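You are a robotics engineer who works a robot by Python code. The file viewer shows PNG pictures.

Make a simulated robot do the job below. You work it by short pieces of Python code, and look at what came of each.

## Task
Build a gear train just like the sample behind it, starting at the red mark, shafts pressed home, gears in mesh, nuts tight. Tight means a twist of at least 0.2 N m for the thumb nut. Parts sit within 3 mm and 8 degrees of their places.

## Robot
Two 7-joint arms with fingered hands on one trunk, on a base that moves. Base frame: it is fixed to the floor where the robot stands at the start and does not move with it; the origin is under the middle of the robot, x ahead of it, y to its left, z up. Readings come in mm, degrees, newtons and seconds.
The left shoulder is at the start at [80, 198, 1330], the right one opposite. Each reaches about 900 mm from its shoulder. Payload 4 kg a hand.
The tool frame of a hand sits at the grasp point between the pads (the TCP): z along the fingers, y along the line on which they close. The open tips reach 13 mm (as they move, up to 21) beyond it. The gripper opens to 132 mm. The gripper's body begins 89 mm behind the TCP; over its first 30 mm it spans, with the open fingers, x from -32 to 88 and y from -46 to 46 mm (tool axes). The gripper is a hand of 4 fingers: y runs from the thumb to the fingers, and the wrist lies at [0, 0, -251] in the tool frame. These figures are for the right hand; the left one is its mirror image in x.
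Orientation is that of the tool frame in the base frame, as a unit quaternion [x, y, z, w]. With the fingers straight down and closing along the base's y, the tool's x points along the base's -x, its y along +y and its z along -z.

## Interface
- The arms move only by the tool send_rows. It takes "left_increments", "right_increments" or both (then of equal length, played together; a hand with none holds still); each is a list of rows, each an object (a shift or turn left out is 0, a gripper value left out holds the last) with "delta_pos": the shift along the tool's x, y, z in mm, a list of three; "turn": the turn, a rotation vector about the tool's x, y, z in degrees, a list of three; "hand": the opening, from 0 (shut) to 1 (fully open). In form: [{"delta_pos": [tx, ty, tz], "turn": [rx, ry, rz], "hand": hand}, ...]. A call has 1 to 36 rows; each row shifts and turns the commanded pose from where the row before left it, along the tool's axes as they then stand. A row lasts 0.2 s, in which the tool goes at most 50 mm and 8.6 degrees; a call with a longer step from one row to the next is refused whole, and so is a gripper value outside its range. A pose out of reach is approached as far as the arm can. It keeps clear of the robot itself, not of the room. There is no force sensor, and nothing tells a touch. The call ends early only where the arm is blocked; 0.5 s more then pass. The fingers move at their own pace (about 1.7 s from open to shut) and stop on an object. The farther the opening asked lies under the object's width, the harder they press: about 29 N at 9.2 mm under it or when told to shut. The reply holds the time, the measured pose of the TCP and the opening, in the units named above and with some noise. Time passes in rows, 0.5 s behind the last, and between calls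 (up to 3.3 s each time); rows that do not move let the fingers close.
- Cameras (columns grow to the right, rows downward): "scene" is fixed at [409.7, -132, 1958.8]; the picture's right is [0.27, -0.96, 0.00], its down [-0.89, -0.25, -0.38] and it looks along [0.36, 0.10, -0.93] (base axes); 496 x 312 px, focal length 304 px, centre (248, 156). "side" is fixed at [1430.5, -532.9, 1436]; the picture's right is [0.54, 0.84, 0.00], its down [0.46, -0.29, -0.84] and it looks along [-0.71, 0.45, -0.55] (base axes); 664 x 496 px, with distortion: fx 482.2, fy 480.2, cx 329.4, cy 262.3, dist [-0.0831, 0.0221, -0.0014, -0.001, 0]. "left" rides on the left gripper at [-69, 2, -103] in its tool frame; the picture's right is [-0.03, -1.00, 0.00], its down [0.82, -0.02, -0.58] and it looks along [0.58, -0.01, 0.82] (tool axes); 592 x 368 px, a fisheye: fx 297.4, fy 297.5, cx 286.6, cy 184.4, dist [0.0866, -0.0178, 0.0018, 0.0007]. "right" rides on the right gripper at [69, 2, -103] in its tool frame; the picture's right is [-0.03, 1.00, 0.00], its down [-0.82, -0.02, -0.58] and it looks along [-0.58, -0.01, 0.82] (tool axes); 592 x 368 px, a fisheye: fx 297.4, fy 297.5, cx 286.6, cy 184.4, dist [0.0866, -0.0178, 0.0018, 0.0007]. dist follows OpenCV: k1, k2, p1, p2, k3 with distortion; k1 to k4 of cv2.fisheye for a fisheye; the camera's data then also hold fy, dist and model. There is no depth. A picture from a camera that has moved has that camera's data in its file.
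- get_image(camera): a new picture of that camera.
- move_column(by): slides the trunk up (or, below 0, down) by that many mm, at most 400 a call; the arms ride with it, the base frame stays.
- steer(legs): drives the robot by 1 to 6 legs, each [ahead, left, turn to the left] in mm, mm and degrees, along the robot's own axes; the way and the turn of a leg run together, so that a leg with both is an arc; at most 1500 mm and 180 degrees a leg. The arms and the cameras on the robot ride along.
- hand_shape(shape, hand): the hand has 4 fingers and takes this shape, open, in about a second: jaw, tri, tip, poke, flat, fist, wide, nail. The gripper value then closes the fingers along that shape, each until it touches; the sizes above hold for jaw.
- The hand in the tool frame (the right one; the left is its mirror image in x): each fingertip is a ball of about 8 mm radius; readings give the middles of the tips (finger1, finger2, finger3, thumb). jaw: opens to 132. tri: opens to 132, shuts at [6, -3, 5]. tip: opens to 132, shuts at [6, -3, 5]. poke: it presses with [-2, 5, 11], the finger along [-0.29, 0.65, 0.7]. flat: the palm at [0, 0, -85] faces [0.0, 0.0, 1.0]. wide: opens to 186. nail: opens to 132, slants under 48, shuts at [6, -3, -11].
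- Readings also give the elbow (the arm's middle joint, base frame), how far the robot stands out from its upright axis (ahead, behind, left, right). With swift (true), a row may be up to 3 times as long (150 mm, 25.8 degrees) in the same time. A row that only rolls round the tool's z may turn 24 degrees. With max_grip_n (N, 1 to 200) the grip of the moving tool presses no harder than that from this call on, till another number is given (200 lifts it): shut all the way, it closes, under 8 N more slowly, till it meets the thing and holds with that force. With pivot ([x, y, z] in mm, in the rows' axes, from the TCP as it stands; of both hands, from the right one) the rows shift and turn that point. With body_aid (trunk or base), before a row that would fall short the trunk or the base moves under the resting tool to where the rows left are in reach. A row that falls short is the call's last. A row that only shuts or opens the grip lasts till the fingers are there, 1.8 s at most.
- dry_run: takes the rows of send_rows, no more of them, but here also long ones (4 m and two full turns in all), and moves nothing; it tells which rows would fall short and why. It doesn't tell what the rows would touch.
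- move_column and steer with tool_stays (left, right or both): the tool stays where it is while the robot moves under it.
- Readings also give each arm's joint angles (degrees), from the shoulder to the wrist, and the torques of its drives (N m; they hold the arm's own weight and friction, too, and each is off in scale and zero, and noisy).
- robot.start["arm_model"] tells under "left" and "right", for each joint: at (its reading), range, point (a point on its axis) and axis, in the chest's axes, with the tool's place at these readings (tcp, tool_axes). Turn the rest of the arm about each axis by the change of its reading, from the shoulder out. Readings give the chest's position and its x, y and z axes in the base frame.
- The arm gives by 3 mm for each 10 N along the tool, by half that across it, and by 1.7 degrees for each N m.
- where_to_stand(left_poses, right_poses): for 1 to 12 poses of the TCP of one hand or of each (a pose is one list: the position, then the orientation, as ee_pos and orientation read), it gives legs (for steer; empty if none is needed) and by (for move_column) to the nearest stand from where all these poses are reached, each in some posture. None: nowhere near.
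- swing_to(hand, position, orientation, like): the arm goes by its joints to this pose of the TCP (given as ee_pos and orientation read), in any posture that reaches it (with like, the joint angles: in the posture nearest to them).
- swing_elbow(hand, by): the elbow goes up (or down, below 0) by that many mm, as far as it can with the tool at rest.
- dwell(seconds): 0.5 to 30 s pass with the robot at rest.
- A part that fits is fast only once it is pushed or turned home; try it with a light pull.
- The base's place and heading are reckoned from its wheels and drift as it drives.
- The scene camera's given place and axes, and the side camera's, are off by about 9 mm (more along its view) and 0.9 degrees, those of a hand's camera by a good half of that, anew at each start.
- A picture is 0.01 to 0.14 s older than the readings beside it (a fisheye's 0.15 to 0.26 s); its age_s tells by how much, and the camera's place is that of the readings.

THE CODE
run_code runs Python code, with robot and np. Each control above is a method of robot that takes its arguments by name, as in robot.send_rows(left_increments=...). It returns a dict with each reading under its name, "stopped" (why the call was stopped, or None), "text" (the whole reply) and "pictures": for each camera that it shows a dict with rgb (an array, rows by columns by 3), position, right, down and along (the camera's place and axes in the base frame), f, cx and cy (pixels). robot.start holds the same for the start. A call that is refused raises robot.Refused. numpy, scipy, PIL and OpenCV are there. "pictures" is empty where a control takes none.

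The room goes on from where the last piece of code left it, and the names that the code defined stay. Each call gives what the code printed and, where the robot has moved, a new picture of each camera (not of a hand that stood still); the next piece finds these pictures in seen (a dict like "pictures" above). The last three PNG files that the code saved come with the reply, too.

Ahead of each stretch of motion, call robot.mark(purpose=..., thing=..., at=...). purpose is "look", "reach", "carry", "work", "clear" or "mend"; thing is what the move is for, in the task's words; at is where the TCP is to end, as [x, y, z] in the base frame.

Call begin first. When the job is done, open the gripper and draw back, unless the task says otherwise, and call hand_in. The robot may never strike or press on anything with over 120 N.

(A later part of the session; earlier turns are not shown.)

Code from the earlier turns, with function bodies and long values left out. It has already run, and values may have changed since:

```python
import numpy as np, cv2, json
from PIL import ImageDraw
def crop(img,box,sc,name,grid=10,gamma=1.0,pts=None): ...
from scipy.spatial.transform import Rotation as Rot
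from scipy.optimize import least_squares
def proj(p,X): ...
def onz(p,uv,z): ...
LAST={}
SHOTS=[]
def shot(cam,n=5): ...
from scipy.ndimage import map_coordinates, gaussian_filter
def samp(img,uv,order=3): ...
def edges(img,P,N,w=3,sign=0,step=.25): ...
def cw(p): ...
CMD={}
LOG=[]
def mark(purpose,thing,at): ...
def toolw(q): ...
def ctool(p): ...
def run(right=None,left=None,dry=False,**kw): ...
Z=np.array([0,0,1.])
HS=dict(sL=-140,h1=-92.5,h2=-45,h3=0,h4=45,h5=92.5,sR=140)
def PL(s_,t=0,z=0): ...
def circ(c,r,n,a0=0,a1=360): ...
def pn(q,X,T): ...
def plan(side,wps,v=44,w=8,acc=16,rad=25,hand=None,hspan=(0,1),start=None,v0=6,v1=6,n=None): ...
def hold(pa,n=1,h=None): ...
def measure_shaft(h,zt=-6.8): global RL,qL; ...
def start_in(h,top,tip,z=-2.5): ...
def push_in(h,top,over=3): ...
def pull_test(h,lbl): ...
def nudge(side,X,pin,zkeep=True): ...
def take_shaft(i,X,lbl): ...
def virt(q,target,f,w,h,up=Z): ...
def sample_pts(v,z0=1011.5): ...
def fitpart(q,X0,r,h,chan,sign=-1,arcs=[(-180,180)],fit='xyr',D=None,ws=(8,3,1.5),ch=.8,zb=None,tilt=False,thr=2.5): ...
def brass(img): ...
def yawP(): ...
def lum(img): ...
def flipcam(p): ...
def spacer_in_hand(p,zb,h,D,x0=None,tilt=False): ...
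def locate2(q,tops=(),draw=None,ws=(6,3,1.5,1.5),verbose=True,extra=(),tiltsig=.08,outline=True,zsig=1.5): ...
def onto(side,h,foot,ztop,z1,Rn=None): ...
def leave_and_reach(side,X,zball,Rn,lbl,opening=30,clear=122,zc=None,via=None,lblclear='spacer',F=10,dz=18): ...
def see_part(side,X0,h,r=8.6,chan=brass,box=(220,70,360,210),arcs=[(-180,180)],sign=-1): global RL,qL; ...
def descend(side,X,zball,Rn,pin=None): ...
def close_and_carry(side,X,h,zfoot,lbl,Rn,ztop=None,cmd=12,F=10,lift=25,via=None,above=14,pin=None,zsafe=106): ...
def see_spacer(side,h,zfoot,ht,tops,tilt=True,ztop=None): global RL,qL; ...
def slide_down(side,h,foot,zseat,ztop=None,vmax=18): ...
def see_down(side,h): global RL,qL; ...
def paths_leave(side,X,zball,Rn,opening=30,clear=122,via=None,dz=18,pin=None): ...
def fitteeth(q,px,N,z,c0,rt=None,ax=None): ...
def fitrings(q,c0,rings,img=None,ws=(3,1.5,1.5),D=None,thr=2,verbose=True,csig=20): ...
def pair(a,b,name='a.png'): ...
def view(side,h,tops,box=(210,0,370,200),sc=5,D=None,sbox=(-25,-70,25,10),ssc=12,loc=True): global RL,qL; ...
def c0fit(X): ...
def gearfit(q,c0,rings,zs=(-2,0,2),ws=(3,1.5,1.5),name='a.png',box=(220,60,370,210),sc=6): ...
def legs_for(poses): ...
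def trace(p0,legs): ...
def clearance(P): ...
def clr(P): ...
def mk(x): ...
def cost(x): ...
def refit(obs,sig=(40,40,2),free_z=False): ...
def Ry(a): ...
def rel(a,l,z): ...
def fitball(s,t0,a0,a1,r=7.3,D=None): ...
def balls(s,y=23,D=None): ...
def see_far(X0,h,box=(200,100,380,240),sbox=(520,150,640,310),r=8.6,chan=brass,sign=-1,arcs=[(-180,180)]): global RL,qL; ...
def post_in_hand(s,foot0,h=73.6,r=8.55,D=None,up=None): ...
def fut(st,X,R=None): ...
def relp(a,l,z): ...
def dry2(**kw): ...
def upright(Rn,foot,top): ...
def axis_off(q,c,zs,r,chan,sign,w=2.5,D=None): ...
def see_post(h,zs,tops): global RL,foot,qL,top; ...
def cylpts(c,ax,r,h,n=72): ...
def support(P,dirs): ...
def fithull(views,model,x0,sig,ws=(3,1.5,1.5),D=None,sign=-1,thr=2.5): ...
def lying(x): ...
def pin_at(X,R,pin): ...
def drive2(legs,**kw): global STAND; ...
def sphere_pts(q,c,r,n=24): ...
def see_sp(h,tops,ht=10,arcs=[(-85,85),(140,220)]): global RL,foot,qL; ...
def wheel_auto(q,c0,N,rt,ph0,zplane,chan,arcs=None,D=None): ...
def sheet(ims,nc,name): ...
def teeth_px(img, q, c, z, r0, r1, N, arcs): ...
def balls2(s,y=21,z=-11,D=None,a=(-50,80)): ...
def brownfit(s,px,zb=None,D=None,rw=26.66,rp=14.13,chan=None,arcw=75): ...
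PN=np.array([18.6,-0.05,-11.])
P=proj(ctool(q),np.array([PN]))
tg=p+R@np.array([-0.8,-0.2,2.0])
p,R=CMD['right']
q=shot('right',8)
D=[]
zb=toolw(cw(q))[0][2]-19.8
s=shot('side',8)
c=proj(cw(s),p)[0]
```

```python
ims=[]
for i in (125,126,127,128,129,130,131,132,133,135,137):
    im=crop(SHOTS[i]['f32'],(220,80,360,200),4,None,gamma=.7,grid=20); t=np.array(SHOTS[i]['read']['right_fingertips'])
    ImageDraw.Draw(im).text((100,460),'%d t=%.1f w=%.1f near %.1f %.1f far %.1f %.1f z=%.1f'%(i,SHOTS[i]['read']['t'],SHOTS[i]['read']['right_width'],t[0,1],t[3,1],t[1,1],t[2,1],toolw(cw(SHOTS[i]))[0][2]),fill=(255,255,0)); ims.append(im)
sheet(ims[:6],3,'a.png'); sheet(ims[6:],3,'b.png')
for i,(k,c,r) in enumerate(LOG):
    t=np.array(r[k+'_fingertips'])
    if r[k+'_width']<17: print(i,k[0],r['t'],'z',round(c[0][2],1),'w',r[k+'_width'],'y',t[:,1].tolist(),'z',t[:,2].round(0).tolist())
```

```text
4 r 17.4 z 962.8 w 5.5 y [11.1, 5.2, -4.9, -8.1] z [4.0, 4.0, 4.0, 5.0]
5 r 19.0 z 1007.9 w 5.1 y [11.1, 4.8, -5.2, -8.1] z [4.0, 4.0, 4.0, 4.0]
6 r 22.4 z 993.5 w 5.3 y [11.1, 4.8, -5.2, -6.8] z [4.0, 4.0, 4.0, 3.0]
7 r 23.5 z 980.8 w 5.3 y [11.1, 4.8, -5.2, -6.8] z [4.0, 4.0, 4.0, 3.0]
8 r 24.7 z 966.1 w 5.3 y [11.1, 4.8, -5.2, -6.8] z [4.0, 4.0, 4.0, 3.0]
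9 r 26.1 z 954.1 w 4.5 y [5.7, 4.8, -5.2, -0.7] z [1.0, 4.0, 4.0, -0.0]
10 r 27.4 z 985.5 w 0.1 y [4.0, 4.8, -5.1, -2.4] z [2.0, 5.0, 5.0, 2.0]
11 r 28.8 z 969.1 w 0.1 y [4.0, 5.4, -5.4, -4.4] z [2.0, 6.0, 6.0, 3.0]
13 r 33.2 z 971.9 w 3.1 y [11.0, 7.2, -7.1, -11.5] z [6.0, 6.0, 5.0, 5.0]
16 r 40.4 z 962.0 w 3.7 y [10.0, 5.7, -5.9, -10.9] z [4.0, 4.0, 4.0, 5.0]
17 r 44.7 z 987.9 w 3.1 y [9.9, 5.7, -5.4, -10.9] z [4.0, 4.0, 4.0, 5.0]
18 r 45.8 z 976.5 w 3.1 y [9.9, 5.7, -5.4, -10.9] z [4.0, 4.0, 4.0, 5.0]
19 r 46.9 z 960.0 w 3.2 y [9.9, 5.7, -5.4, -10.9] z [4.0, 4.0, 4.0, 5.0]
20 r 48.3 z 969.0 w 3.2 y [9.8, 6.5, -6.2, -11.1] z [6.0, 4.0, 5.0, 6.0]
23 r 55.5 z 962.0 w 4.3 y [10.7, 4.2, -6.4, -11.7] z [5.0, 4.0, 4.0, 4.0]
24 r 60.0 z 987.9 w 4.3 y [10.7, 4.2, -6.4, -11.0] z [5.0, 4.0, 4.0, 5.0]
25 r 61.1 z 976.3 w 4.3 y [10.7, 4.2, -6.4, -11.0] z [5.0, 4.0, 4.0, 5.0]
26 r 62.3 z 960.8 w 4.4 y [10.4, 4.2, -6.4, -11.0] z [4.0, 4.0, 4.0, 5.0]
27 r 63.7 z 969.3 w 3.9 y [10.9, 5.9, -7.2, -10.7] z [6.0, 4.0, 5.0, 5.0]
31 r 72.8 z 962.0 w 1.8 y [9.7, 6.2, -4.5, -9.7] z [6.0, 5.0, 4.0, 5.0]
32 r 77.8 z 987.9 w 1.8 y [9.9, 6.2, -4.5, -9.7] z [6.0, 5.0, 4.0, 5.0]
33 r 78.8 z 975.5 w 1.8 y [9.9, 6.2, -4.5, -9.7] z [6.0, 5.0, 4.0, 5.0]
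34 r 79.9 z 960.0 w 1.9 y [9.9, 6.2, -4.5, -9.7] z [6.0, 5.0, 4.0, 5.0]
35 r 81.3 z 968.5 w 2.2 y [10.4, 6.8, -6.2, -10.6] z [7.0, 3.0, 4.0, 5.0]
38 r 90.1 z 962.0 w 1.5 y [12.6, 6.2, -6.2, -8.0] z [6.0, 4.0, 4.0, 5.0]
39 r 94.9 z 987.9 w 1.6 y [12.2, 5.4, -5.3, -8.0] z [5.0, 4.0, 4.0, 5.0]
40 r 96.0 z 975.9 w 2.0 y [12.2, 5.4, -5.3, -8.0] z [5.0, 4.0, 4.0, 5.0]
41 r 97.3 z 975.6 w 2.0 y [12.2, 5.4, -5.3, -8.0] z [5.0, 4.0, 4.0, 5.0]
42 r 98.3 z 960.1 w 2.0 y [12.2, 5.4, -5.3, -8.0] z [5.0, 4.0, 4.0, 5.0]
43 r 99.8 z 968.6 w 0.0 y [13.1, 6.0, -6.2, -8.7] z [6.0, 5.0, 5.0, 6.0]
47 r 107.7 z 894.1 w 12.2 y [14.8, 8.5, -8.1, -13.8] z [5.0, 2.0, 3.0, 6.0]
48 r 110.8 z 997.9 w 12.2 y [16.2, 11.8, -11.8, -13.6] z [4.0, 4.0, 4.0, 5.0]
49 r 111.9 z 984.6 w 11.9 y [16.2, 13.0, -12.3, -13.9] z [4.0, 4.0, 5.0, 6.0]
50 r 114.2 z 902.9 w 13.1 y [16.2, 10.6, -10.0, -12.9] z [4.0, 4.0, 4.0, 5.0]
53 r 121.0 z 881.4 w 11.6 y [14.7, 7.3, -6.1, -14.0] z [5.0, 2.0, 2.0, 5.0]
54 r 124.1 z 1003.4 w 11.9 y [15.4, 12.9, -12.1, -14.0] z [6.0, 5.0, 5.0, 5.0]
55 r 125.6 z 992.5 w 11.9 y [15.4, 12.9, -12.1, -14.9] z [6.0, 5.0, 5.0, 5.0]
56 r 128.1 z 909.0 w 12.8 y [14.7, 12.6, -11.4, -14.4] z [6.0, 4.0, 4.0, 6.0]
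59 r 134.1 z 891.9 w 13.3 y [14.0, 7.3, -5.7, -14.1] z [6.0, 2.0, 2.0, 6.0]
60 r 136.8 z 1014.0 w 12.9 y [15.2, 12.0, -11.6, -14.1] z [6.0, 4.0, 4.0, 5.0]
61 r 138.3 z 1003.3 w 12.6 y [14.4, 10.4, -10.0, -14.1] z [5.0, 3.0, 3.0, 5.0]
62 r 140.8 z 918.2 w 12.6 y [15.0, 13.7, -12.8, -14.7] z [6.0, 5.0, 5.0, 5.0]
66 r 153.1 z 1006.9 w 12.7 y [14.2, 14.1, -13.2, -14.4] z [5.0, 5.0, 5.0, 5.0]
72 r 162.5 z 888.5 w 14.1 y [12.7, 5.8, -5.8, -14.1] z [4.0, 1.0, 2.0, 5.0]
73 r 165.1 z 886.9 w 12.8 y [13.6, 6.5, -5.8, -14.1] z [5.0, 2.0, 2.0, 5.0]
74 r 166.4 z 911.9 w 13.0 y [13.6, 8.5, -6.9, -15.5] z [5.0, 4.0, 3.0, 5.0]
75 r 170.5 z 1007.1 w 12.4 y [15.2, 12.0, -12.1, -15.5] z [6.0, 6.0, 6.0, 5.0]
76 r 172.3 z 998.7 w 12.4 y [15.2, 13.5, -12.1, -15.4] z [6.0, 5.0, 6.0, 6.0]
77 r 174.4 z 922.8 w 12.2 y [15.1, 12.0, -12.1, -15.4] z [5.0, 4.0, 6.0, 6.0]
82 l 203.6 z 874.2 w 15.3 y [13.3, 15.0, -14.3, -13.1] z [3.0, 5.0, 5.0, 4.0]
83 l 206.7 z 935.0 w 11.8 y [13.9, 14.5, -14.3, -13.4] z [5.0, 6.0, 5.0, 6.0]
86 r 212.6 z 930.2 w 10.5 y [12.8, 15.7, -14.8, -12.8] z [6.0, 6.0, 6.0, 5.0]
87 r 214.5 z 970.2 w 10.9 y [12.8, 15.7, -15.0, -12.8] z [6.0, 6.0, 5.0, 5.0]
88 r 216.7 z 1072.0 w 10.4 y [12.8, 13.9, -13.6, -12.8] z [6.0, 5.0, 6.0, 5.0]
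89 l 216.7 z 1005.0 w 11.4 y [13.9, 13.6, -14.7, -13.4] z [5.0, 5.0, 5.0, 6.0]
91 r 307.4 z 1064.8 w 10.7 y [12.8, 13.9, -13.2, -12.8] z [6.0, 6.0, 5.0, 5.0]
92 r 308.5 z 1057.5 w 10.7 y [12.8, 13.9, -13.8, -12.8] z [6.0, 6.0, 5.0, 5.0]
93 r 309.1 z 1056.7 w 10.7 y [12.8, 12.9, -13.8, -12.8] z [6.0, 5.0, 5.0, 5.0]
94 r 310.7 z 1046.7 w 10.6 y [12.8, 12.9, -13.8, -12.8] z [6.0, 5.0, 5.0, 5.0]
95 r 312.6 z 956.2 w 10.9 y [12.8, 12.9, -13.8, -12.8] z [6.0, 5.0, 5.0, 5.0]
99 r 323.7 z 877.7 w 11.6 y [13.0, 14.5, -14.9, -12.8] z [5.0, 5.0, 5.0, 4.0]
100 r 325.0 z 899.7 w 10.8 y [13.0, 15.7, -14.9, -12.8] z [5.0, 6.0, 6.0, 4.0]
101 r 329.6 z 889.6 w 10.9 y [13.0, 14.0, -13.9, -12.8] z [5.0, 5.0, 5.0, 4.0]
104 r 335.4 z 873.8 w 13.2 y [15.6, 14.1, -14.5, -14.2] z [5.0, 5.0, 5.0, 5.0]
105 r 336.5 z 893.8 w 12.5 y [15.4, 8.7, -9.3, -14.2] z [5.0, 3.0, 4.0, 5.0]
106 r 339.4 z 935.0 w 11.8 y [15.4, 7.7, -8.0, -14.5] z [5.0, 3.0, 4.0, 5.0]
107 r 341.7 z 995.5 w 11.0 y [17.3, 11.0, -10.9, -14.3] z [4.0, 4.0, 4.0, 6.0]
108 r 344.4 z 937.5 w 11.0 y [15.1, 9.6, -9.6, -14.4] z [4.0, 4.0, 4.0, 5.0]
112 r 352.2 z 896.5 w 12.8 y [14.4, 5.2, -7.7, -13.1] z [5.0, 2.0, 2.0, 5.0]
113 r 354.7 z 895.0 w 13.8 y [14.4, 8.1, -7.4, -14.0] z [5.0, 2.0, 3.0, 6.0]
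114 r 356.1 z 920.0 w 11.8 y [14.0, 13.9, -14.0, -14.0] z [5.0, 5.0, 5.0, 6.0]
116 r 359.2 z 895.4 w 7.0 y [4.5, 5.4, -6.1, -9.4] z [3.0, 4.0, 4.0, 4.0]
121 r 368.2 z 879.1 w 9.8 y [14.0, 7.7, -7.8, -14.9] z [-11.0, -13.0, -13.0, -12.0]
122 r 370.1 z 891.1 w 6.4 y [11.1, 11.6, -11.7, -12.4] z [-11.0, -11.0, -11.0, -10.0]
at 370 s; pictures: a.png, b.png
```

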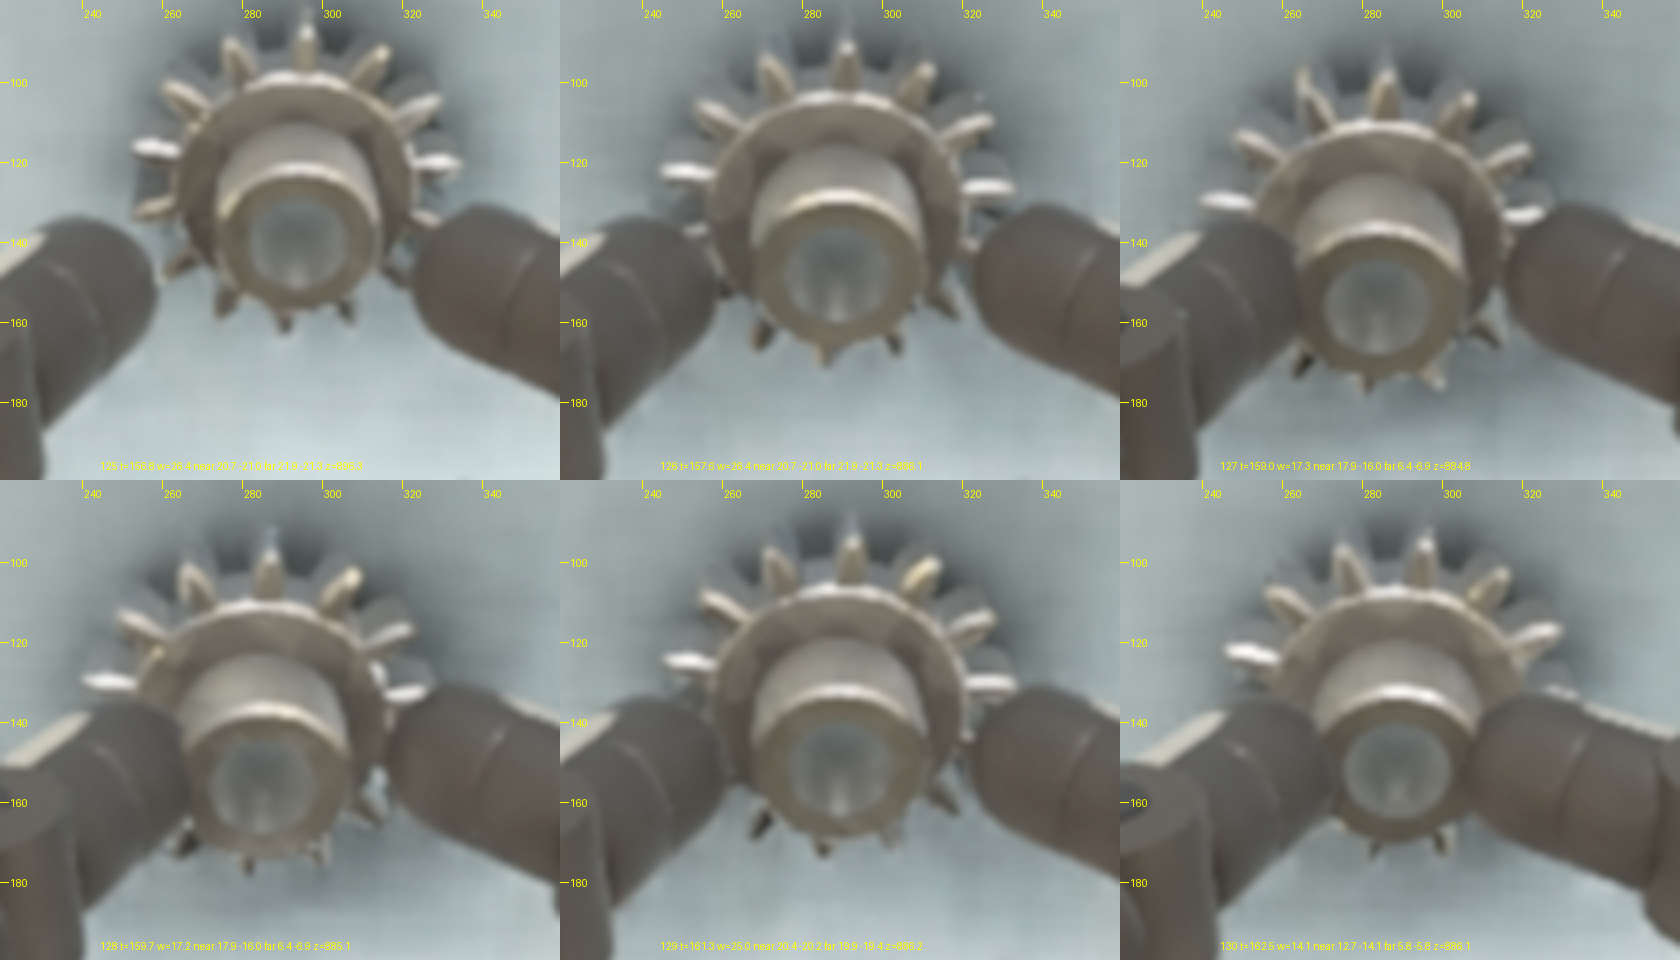

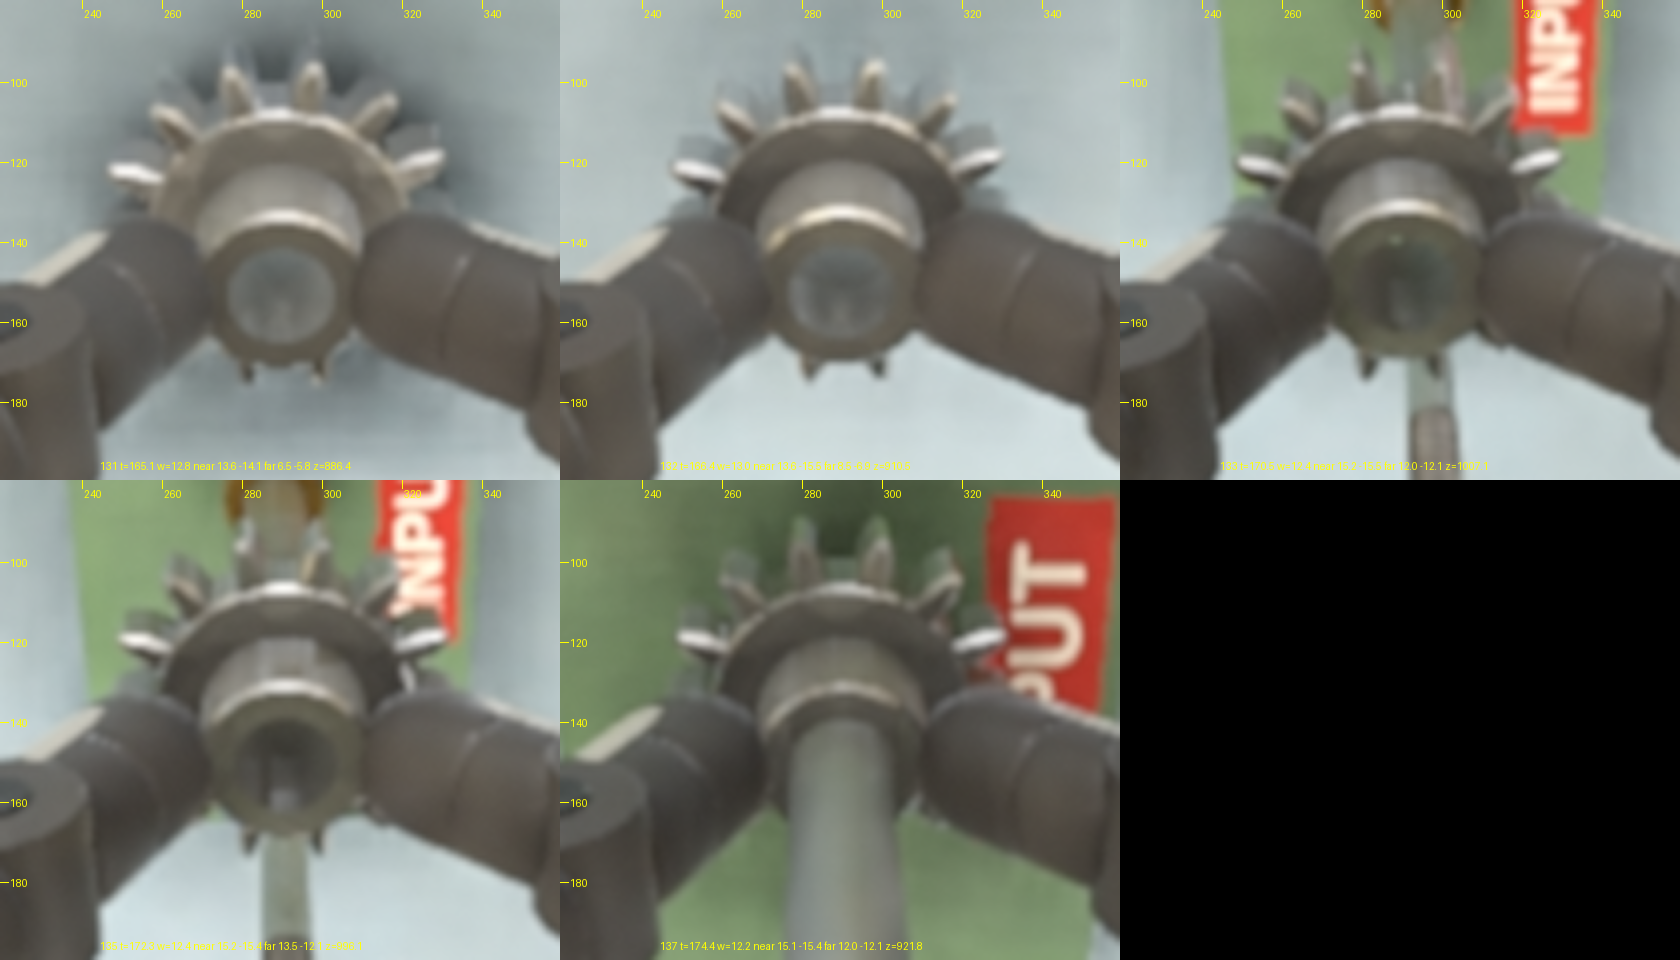

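```python
ref=SHOTS[131]; Z3=np.array([0,0,1.])
def track(ref,cur,X,x0=None,cen=None,blur=.7):
    # photometric (gradient-magnitude) alignment of 3D points fixed to the part, in the tool frame: shift + spin + tilt about y
    qa=ctool(ref); g=lambda s:np.hypot(*np.gradient(gaussian_filter(np.log(lum(s['f32'])+10),blur)))
    A=samp(g(ref),proj(qa,X),1); G=g(cur); A=(A-A.mean())/A.std()
    def f(x):
        Y=(X-cen)@Rot.from_rotvec(np.radians([0,0,x[3]])).as_matrix().T+cen+x[:3]; B=samp(G,proj(qa,Y),3); return (B-B.mean())/B.std()-A
    r=least_squares(f,np.zeros(4) if x0 is None else x0,x_scale=[.3,.3,.5,1],loss='soft_l1'); return r.x,np.sqrt(np.mean(r.fun**2))
cen=np.array([19.2,-.3,15.5]); X=[]
for r_ in np.arange(12.5,16,.3):
    X.append(circ(cen,r_,60,-62,62)[0])
for r_ in np.arange(4,6.5,.3): X.append(circ(cen-[0,0,12.6],r_,60)[0])
for r_ in np.arange(16,21,.4): X.append(circ(cen,r_,90,-70,70)[0])
X=np.concatenate(X); x=None
for i in (130,131,132,133,135):
    x,e=track(ref,SHOTS[i],X,x0=None if i<=131 else x,cen=cen); print(i,SHOTS[i]['read']['t'],x.round(2),round(e,2))
ims=[]
for i in [s['id'] for s in SHOTS if 'read' in s and s['cam']=='right' and 213<s['read']['t']<312]:
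    im=crop(SHOTS[i]['f32'],(230,120,350,330),3,None,gamma=.6,grid=20); ImageDraw.Draw(im).text((100,600),'%d t=%.1f'%(i,SHOTS[i]['read']['t']),fill=(255,255,0)); ims.append(im)
sheet(ims[:5],5,'a.png')
```

```text
130 162.5 [ 0.02 -0.29  0.91 -1.55] 0.37
131 165.1 [-0.    0.    0.01 -0.  ] 0.1
132 166.4 [-0.77  0.1   2.65 -0.01] 0.79
133 170.5 [-1.18  0.34  4.1   1.11] 0.94
135 172.3 [-0.87  0.49  4.01  1.84] 0.91
at 370 s; pictures: a.png
```

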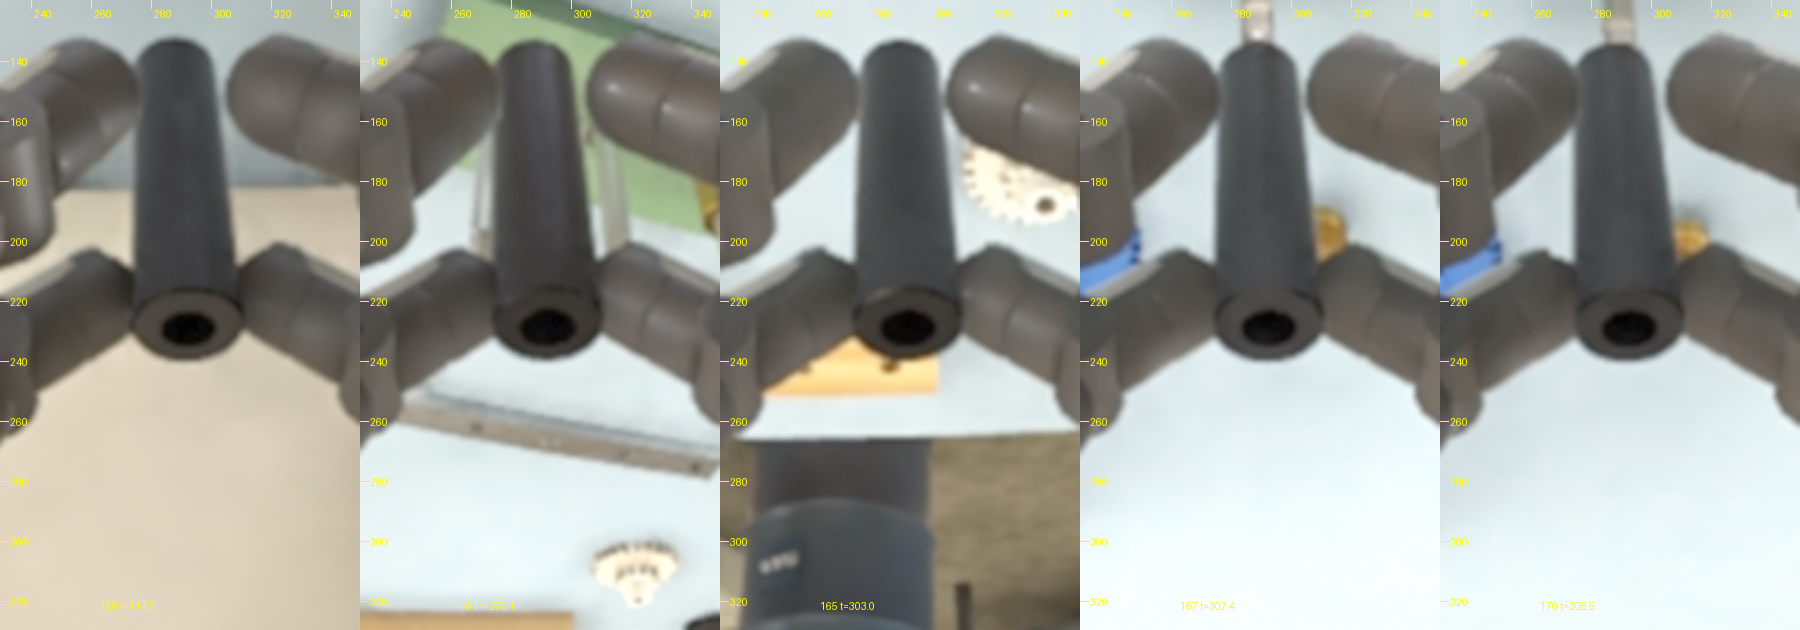

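```python
D=[]; ft=brownfit(q,(292,134),D=D,arcw=70)
p,R=CMD['right']; d=np.array([ft[0]-18.0,ft[1]+.05,ft[2]-20.6]); print(d); tg=p+R@d
mark('mend','brown gear',tg)
run(right=[(p,R,25/132)]+hold(plan('right',[(p+R@np.array([d[0],d[1],.45*d[2]]),R),(tg,R)],v=5,v0=3,v1=2.5,rad=4)),max_grip_n=5)
q=shot('right',8); D=[]; print(LAST['right_fingertips']); ft=brownfit(q,(290,177),D=D,arcw=70)
crop(q['f32'],(200,50,380,260),5,'a.png',gamma=.7,pts=D+list(P))
```

```text
rings r [24.64 11.66  3.9   7.64] z [869.88 878.9  898.63 901.31] n [17, 11, 65, 24] med [0.47, 0.48, 0.41, 0.06]
tool [ 813.7 -250.3  890.1] foot in tool [32.47  0.6  30.27] scaled [28.86  0.72 40.26] [ 801.3 -280.3  859.9] [10.  19.  38.8 41.4]
[10.86128686  0.76755566 19.65557762]
right t 372.3 cmd [ 809.  -261.4  871.4] ee-cmd [1.7 0.6 3.7] yaw 93.79 tilt [ 0.08 -0.22] w 26.1 chest 1395.6 stop None tq [0.06, 4.65, 6.93, 3.51]
[[17.6, 19.3, -12.9], [-18.5, 20.4, -10.8], [-17.3, -20.0, -11.3], [18.2, -20.3, -12.3]]
rings r [27.25 14.44  5.83  8.78] z [869.88 880.28 892.   893.23] n [20, 15, 61, 1] med [0.5, 0.55, 0.95, 0.01]
tool [ 809.5 -261.2  877.5] foot in tool [19.17 -0.55 17.62] scaled [20.41 -0.55 15.28] [ 803.  -279.3  859.9] [10.  20.4 32.1 33.4]
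at 372 s; pictures: scene, right, side, a.png
```

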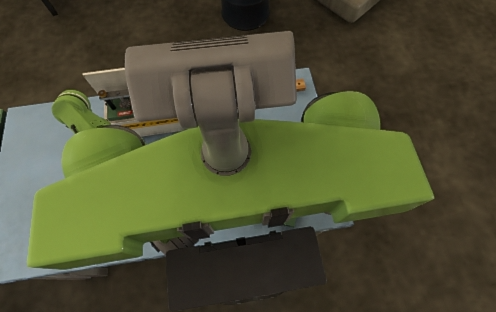

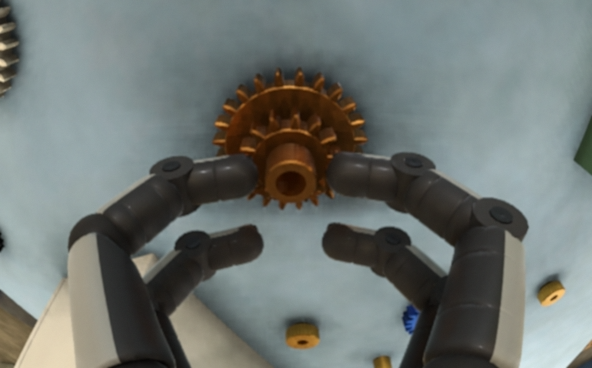

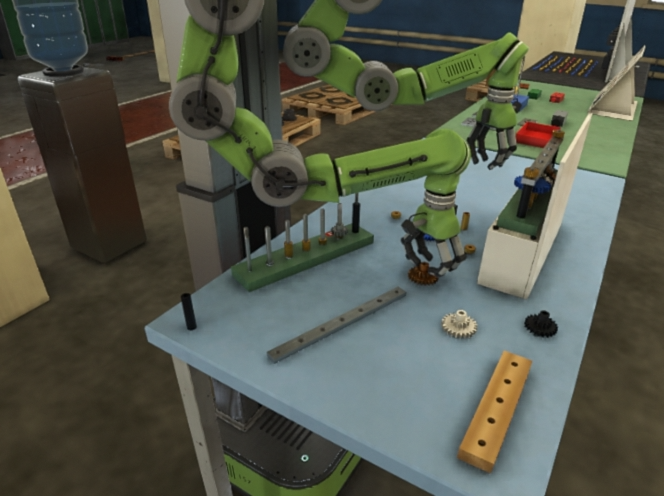

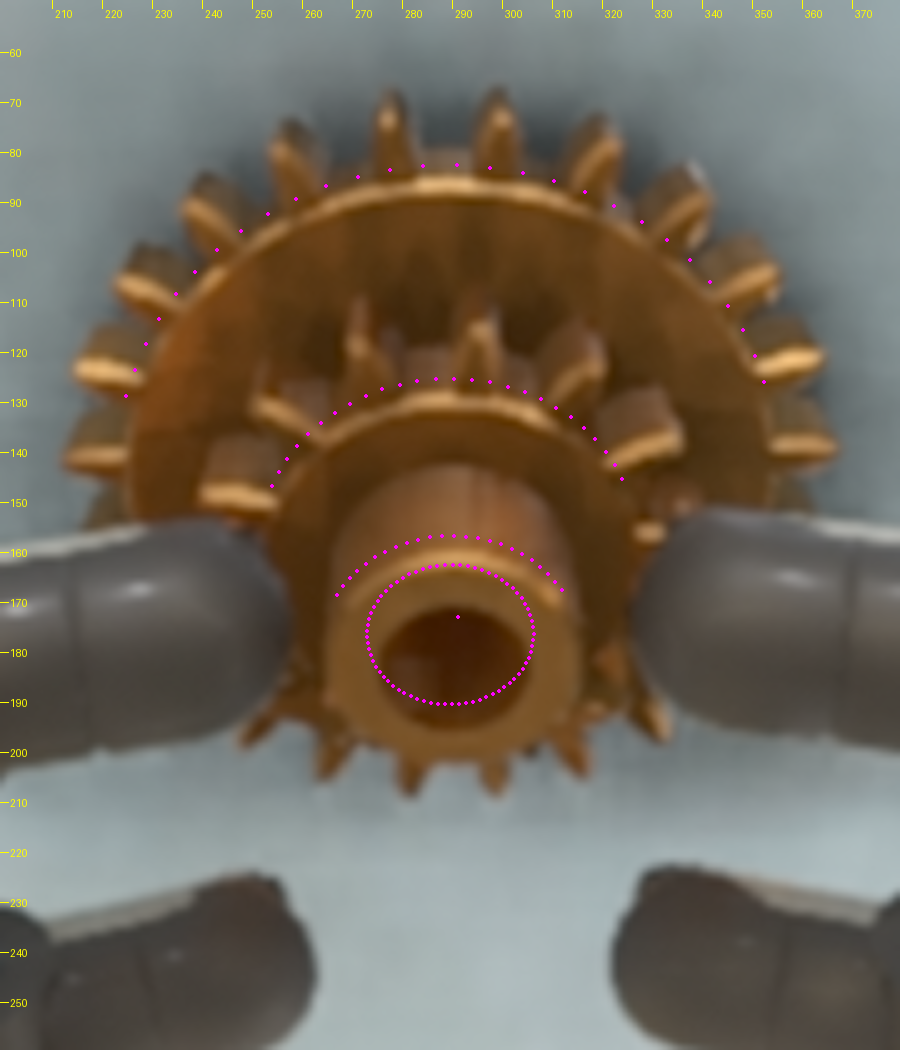

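```python
def rigid(s,px,z0,rings,D=None,ws=(5,2.5,1.5,1.5),zsig=3,tilt=False,verbose=True,thr=2):
    """gear in the tool frame. rings: (r, depth below the hub top, arcs, sign, channel); returns the hub-top centre"""
    qt=ctool(s); c=np.ravel(onz(qt,np.array([px],float),z0)); x=np.r_[c,0,0]; x0=x.copy()
    d=qt['position'][:2]-c[:2]; ac=np.arctan2(d[1],d[0])
    A=[np.radians(np.concatenate([np.linspace(a0,a1,max(3,int(abs(a1-a0)/4))) for a0,a1 in g[2]]))+ac for g in rings]; K=np.concatenate([np.full(len(a),k) for k,a in enumerate(A)]); a=np.concatenate(A)
    nn=np.c_[np.cos(a),np.sin(a)]; rr=np.array([g[0] for g in rings])[K]; hh=np.array([g[1] for g in rings])[K]
    XX=lambda x_,dr=0:x_[:3]+np.c_[(rr+dr)[:,None]*nn,hh]@Rot.from_rotvec(np.radians([x_[3],x_[4],0])).as_matrix().T
    for w in ws:
        P,N=pn(qt,XX(x),np.c_[-nn[:,1],nn[:,0],0*a]); N*=np.sign((N*(proj(qt,XX(x,.3))-P)).sum(1))[:,None]; E=P.copy(); st=np.zeros(len(P))
        for k,g in enumerate(rings): m=K==k; E[m],st[m]=edges(g[4](s['f32']),P[m],N[m],w=(w if k==0 else min(w,2.5))+.5,sign=g[3])
        ok=(st>thr)&((K==0) if w>3 else True); ts=3 if tilt else .01
        r=least_squares(lambda x_:np.r_[((proj(qt,XX(x_))-E)*N).sum(1)[ok]/.3,(x_-x0)/[20,20,zsig if w<3 else .05,ts,ts]],x,loss='cauchy',f_scale=1 if w<2 else 3); x=r.x
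    e=np.abs(r.fun[:ok.sum()])*.3; med=[round(float(np.median(e[K[ok]==k])),2) if (K[ok]==k).any() else 9 for k in range(len(rings))]
    if verbose: print('hub top in tool',x[:3].round(2),'tilt',x[3:].round(1),'n',[int((K[ok]==k).sum()) for k in range(len(rings))],'med',med)
    if D is not None: D.extend(proj(qt,XX(x)))
    return x,max(med)
G2=lambda im:im[:,:,1]*2
BR=[(5.25,0,[(-180,180)],1,G2),(26.66,24.1,[(-70,70)],1,lum),(14.05,12.8,[(-65,65)],1,lum),(8.38,0,[(-60,60)],1,lum)]
for s_,px,z0 in [(SHOTS[209],(289.7,148.7),6.8),(SHOTS[201],(290,152),2.8),(SHOTS[203],(291.5,153),2.8),(SHOTS[205],(290.5,150),2.8)]+[(s_,px,z0) for s_,px,z0 in zip([s for s in SHOTS[211:] if s['cam']=='right'],[(289,139),(290,176),(291,175),(292,135),(290,183)],[15.5,-11.7,-14.3,-2.5,-16])]:
    D=[]; print(s_['id'],end=' '); x,e=rigid(s_,px,z0,BR,D=D)
crop(s_['f32'],(200,50,380,260),5,'a.png',gamma=.7,pts=D+list(P))
```

```text
209 hub top in tool [19.11 -0.21  6.91] tilt [-0. -0.] n [90, 31, 31, 30] med [0.1, 0.06, 0.14, 0.09]
201 hub top in tool [19.06 -0.22  3.49] tilt [-0. -0.] n [90, 33, 31, 28] med [0.08, 0.19, 0.14, 0.07]
203 hub top in tool [19.03  0.27  2.94] tilt [0. 0.] n [90, 33, 32, 28] med [0.12, 0.13, 0.17, 0.05]
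205 hub top in tool [19.96  0.16  3.42] tilt [0. 0.] n [90, 35, 31, 30] med [0.09, 0.19, 0.15, 0.07]
211 hub top in tool [18.6  -0.36 16.55] tilt [0. 0.] n [90, 32, 27, 29] med [0.09, 0.19, 0.16, 0.13]
213 hub top in tool [ 17.94  -0.3  -12.17] tilt [ 0. -0.] n [90, 33, 29, 28] med [0.07, 0.23, 0.17, 0.07]
214 hub top in tool [ 19.56  -0.12 -14.33] tilt [ 0. -0.] n [90, 34, 32, 26] med [0.09, 0.2, 0.15, 0.07]
215 hub top in tool [32.74 -1.36 -7.13] tilt [0. 0.] n [78, 23, 9, 7] med [0.64, 0.84, 1.33, 0.57]
217 hub top in tool [ 17.65  -0.42 -16.34] tilt [-0. -0.] n [90, 34, 29, 27] med [0.07, 0.16, 0.13, 0.06]
at 372 s; pictures: a.png
```

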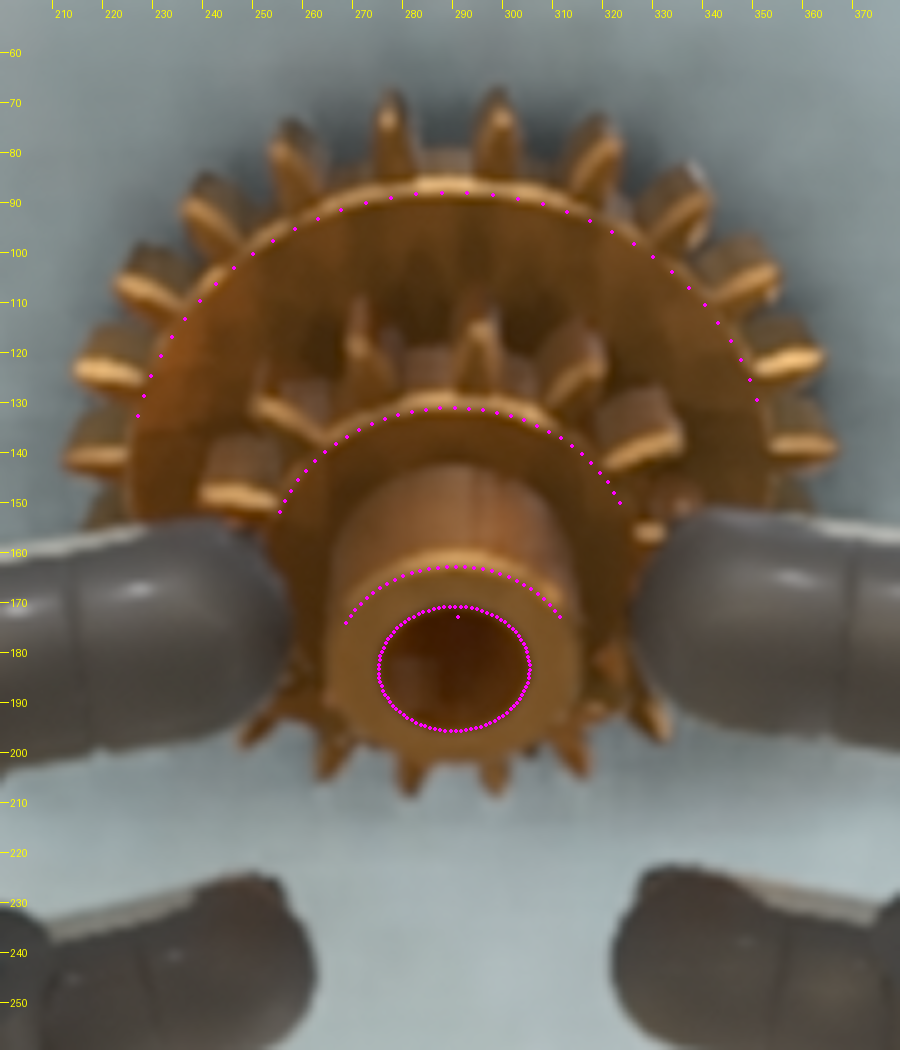

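```python
p,R=CMD['right']; tg=p+7.5*Z
run(right=[(p+4*Z,R,None),(tg,R,None),(tg,R,None)])
q=shot('right',8); D=[]; print(LAST['right_fingertips']); x,e=rigid(q,(290,180),-14.5,BR,D=D)
crop(q['f32'],(200,50,380,260),5,'a.png',gamma=.7,pts=D+list(P))
```

```text
right t 373.2 cmd [ 809.  -261.4  878.9] ee-cmd [ 1.8 -0.  -0.5] yaw 93.79 tilt [-0.14 -0.29] w 23.8 chest 1395.7 stop None tq [0.57, 7.18, 9.59, 5.51]
[[18.0, 20.4, -10.1], [-18.5, 20.4, -10.8], [-17.3, -20.0, -11.3], [17.8, -20.7, -9.5]]
hub top in tool [ 17.35  -0.36 -13.11] tilt [-0. -0.] n [90, 33, 31, 27] med [0.1, 0.16, 0.14, 0.08]
at 373 s; pictures: scene, right, side, a.png
```

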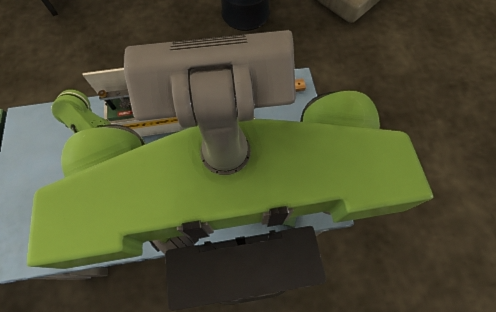

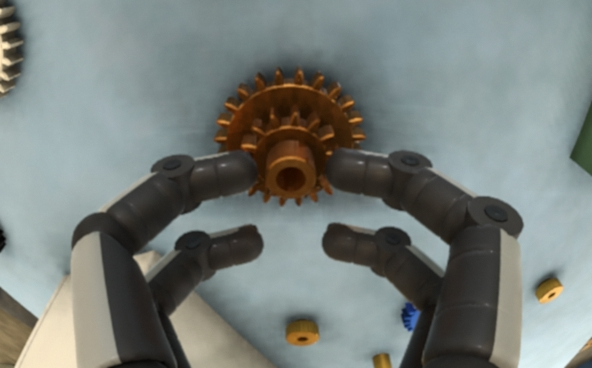

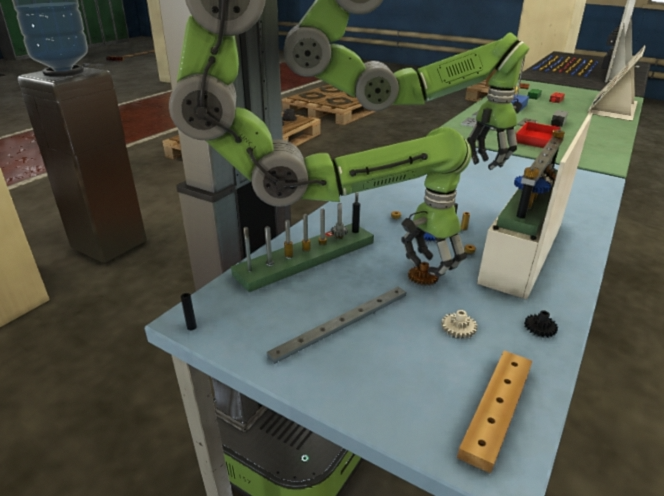

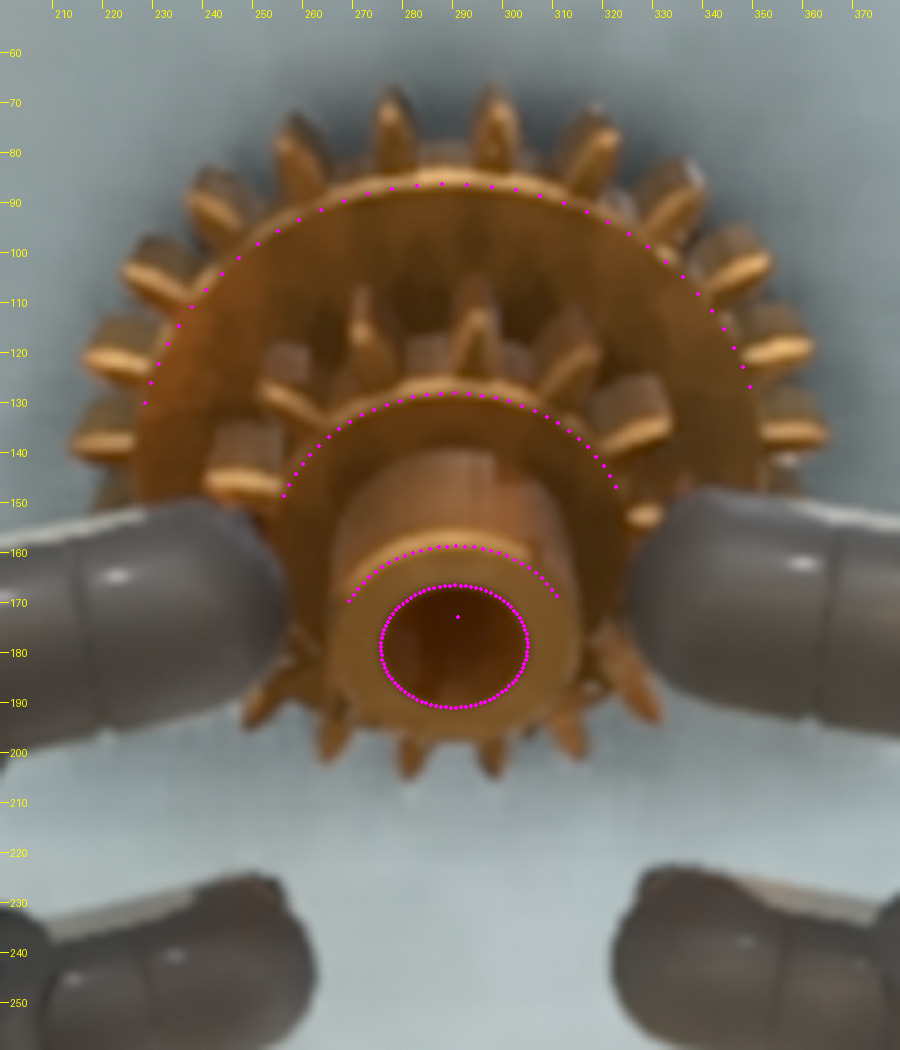

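```python
p,R=CMD['right']; tg=p+R@np.array([-.4,-.2,0])
run(right=[(tg,R,None),(tg,R,10/132),(tg,R,None)],max_grip_n=5)
q=shot('right',8); D=[]; print(LAST['right_fingertips']); x,e=rigid(q,(290,179),-13.5,BR,D=D)
crop(q['f32'],(200,50,380,260),5,'a.png',gamma=.7,pts=D+list(P))
```

```text
right t 374.3 cmd [ 809.3 -261.1  878.9] ee-cmd [ 1.2  0.4 -1.5] yaw 93.79 tilt [-0.18 -0.19] w 16.3 chest 1395.8 stop None tq [0.51, 8.15, 11.48, 6.95]
[[18.0, 14.4, -11.4], [-17.6, 12.8, -12.9], [-18.1, -13.9, -13.5], [18.1, -16.9, -12.1]]
hub top in tool [ 17.27  -0.29 -14.56] tilt [ 0. -0.] n [90, 31, 32, 24] med [0.05, 0.12, 0.2, 0.09]
at 374 s; pictures: scene, right, side, a.png
```

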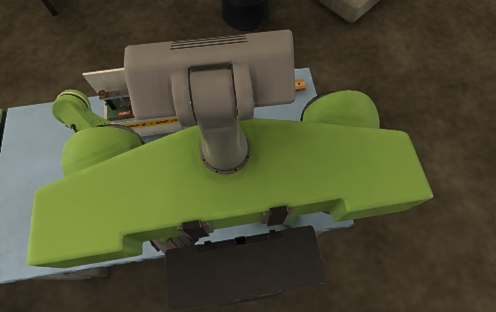

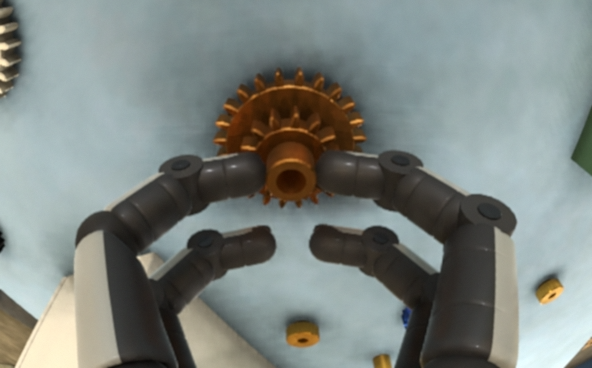

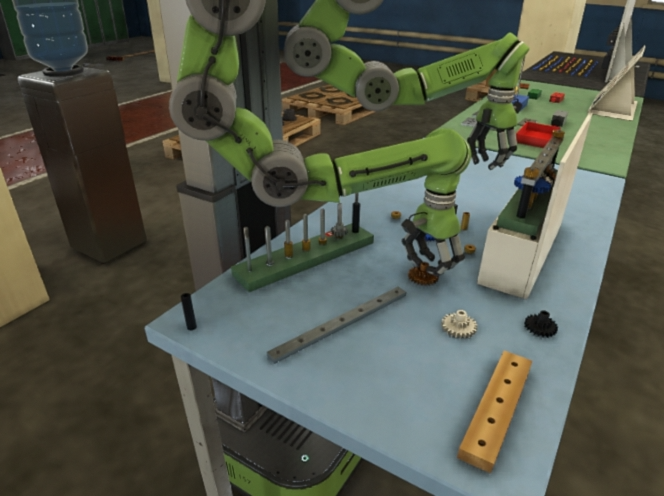

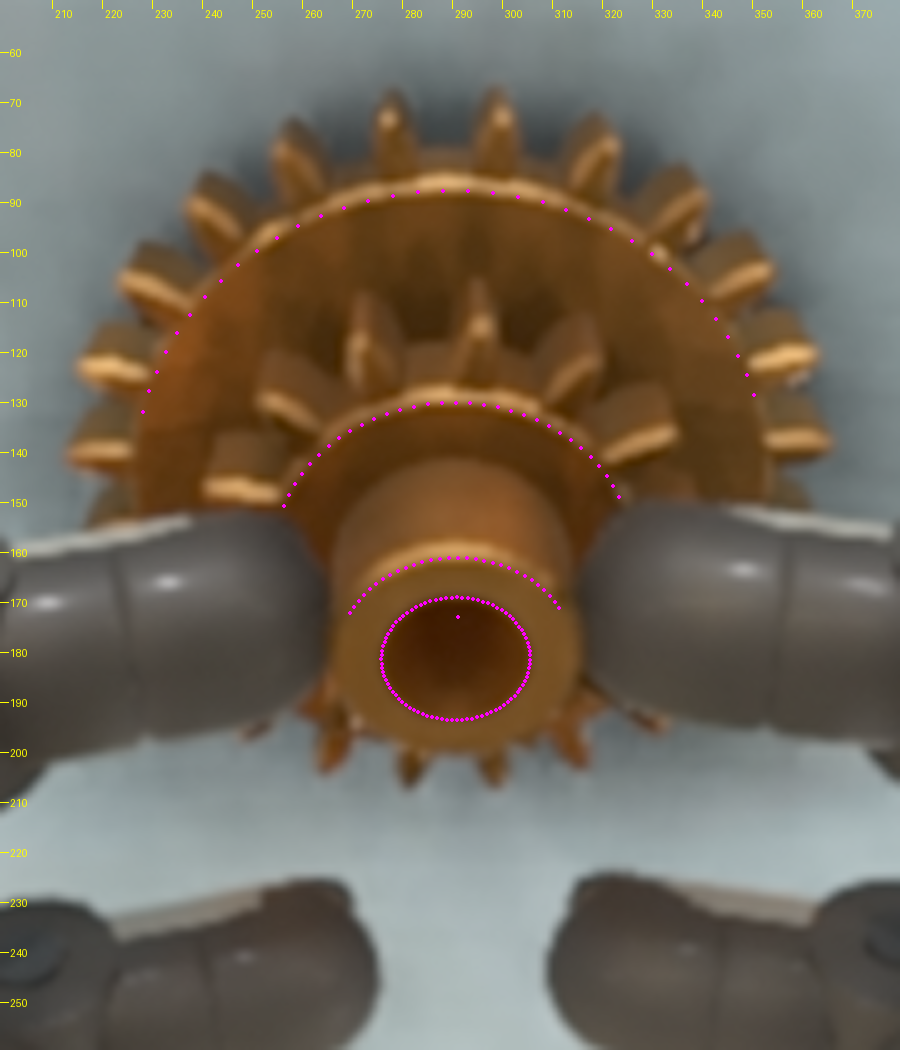

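```python
p,R=CMD['right']; tg=p+R@np.array([-.9,0,0])
run(right=[(tg,R,None),(tg,R,None)])
q=shot('right',8); D=[]; print(LAST['right_fingertips']); x,e=rigid(q,(290,179),-14.5,BR,D=D)
crop(q['f32'],(200,50,380,260),5,'a.png',gamma=.7,pts=D+list(P))
```

```text
right t 375.2 cmd [ 809.7 -260.3  878.9] ee-cmd [ 0.9 -0.1 -0.6] yaw 93.79 tilt [-0.07 -0.15] w 11.8 chest 1395.9 stop None tq [-0.05, 8.42, 10.91, 5.85]
[[18.4, 14.6, -10.3], [-18.1, 10.7, -14.5], [-17.2, -8.7, -13.2], [17.8, -16.7, -11.0]]
hub top in tool [ 17.27  -0.78 -14.35] tilt [-0.  0.] n [90, 31, 32, 26] med [0.1, 0.17, 0.17, 0.12]
at 375 s; pictures: scene, right, side, a.png
```

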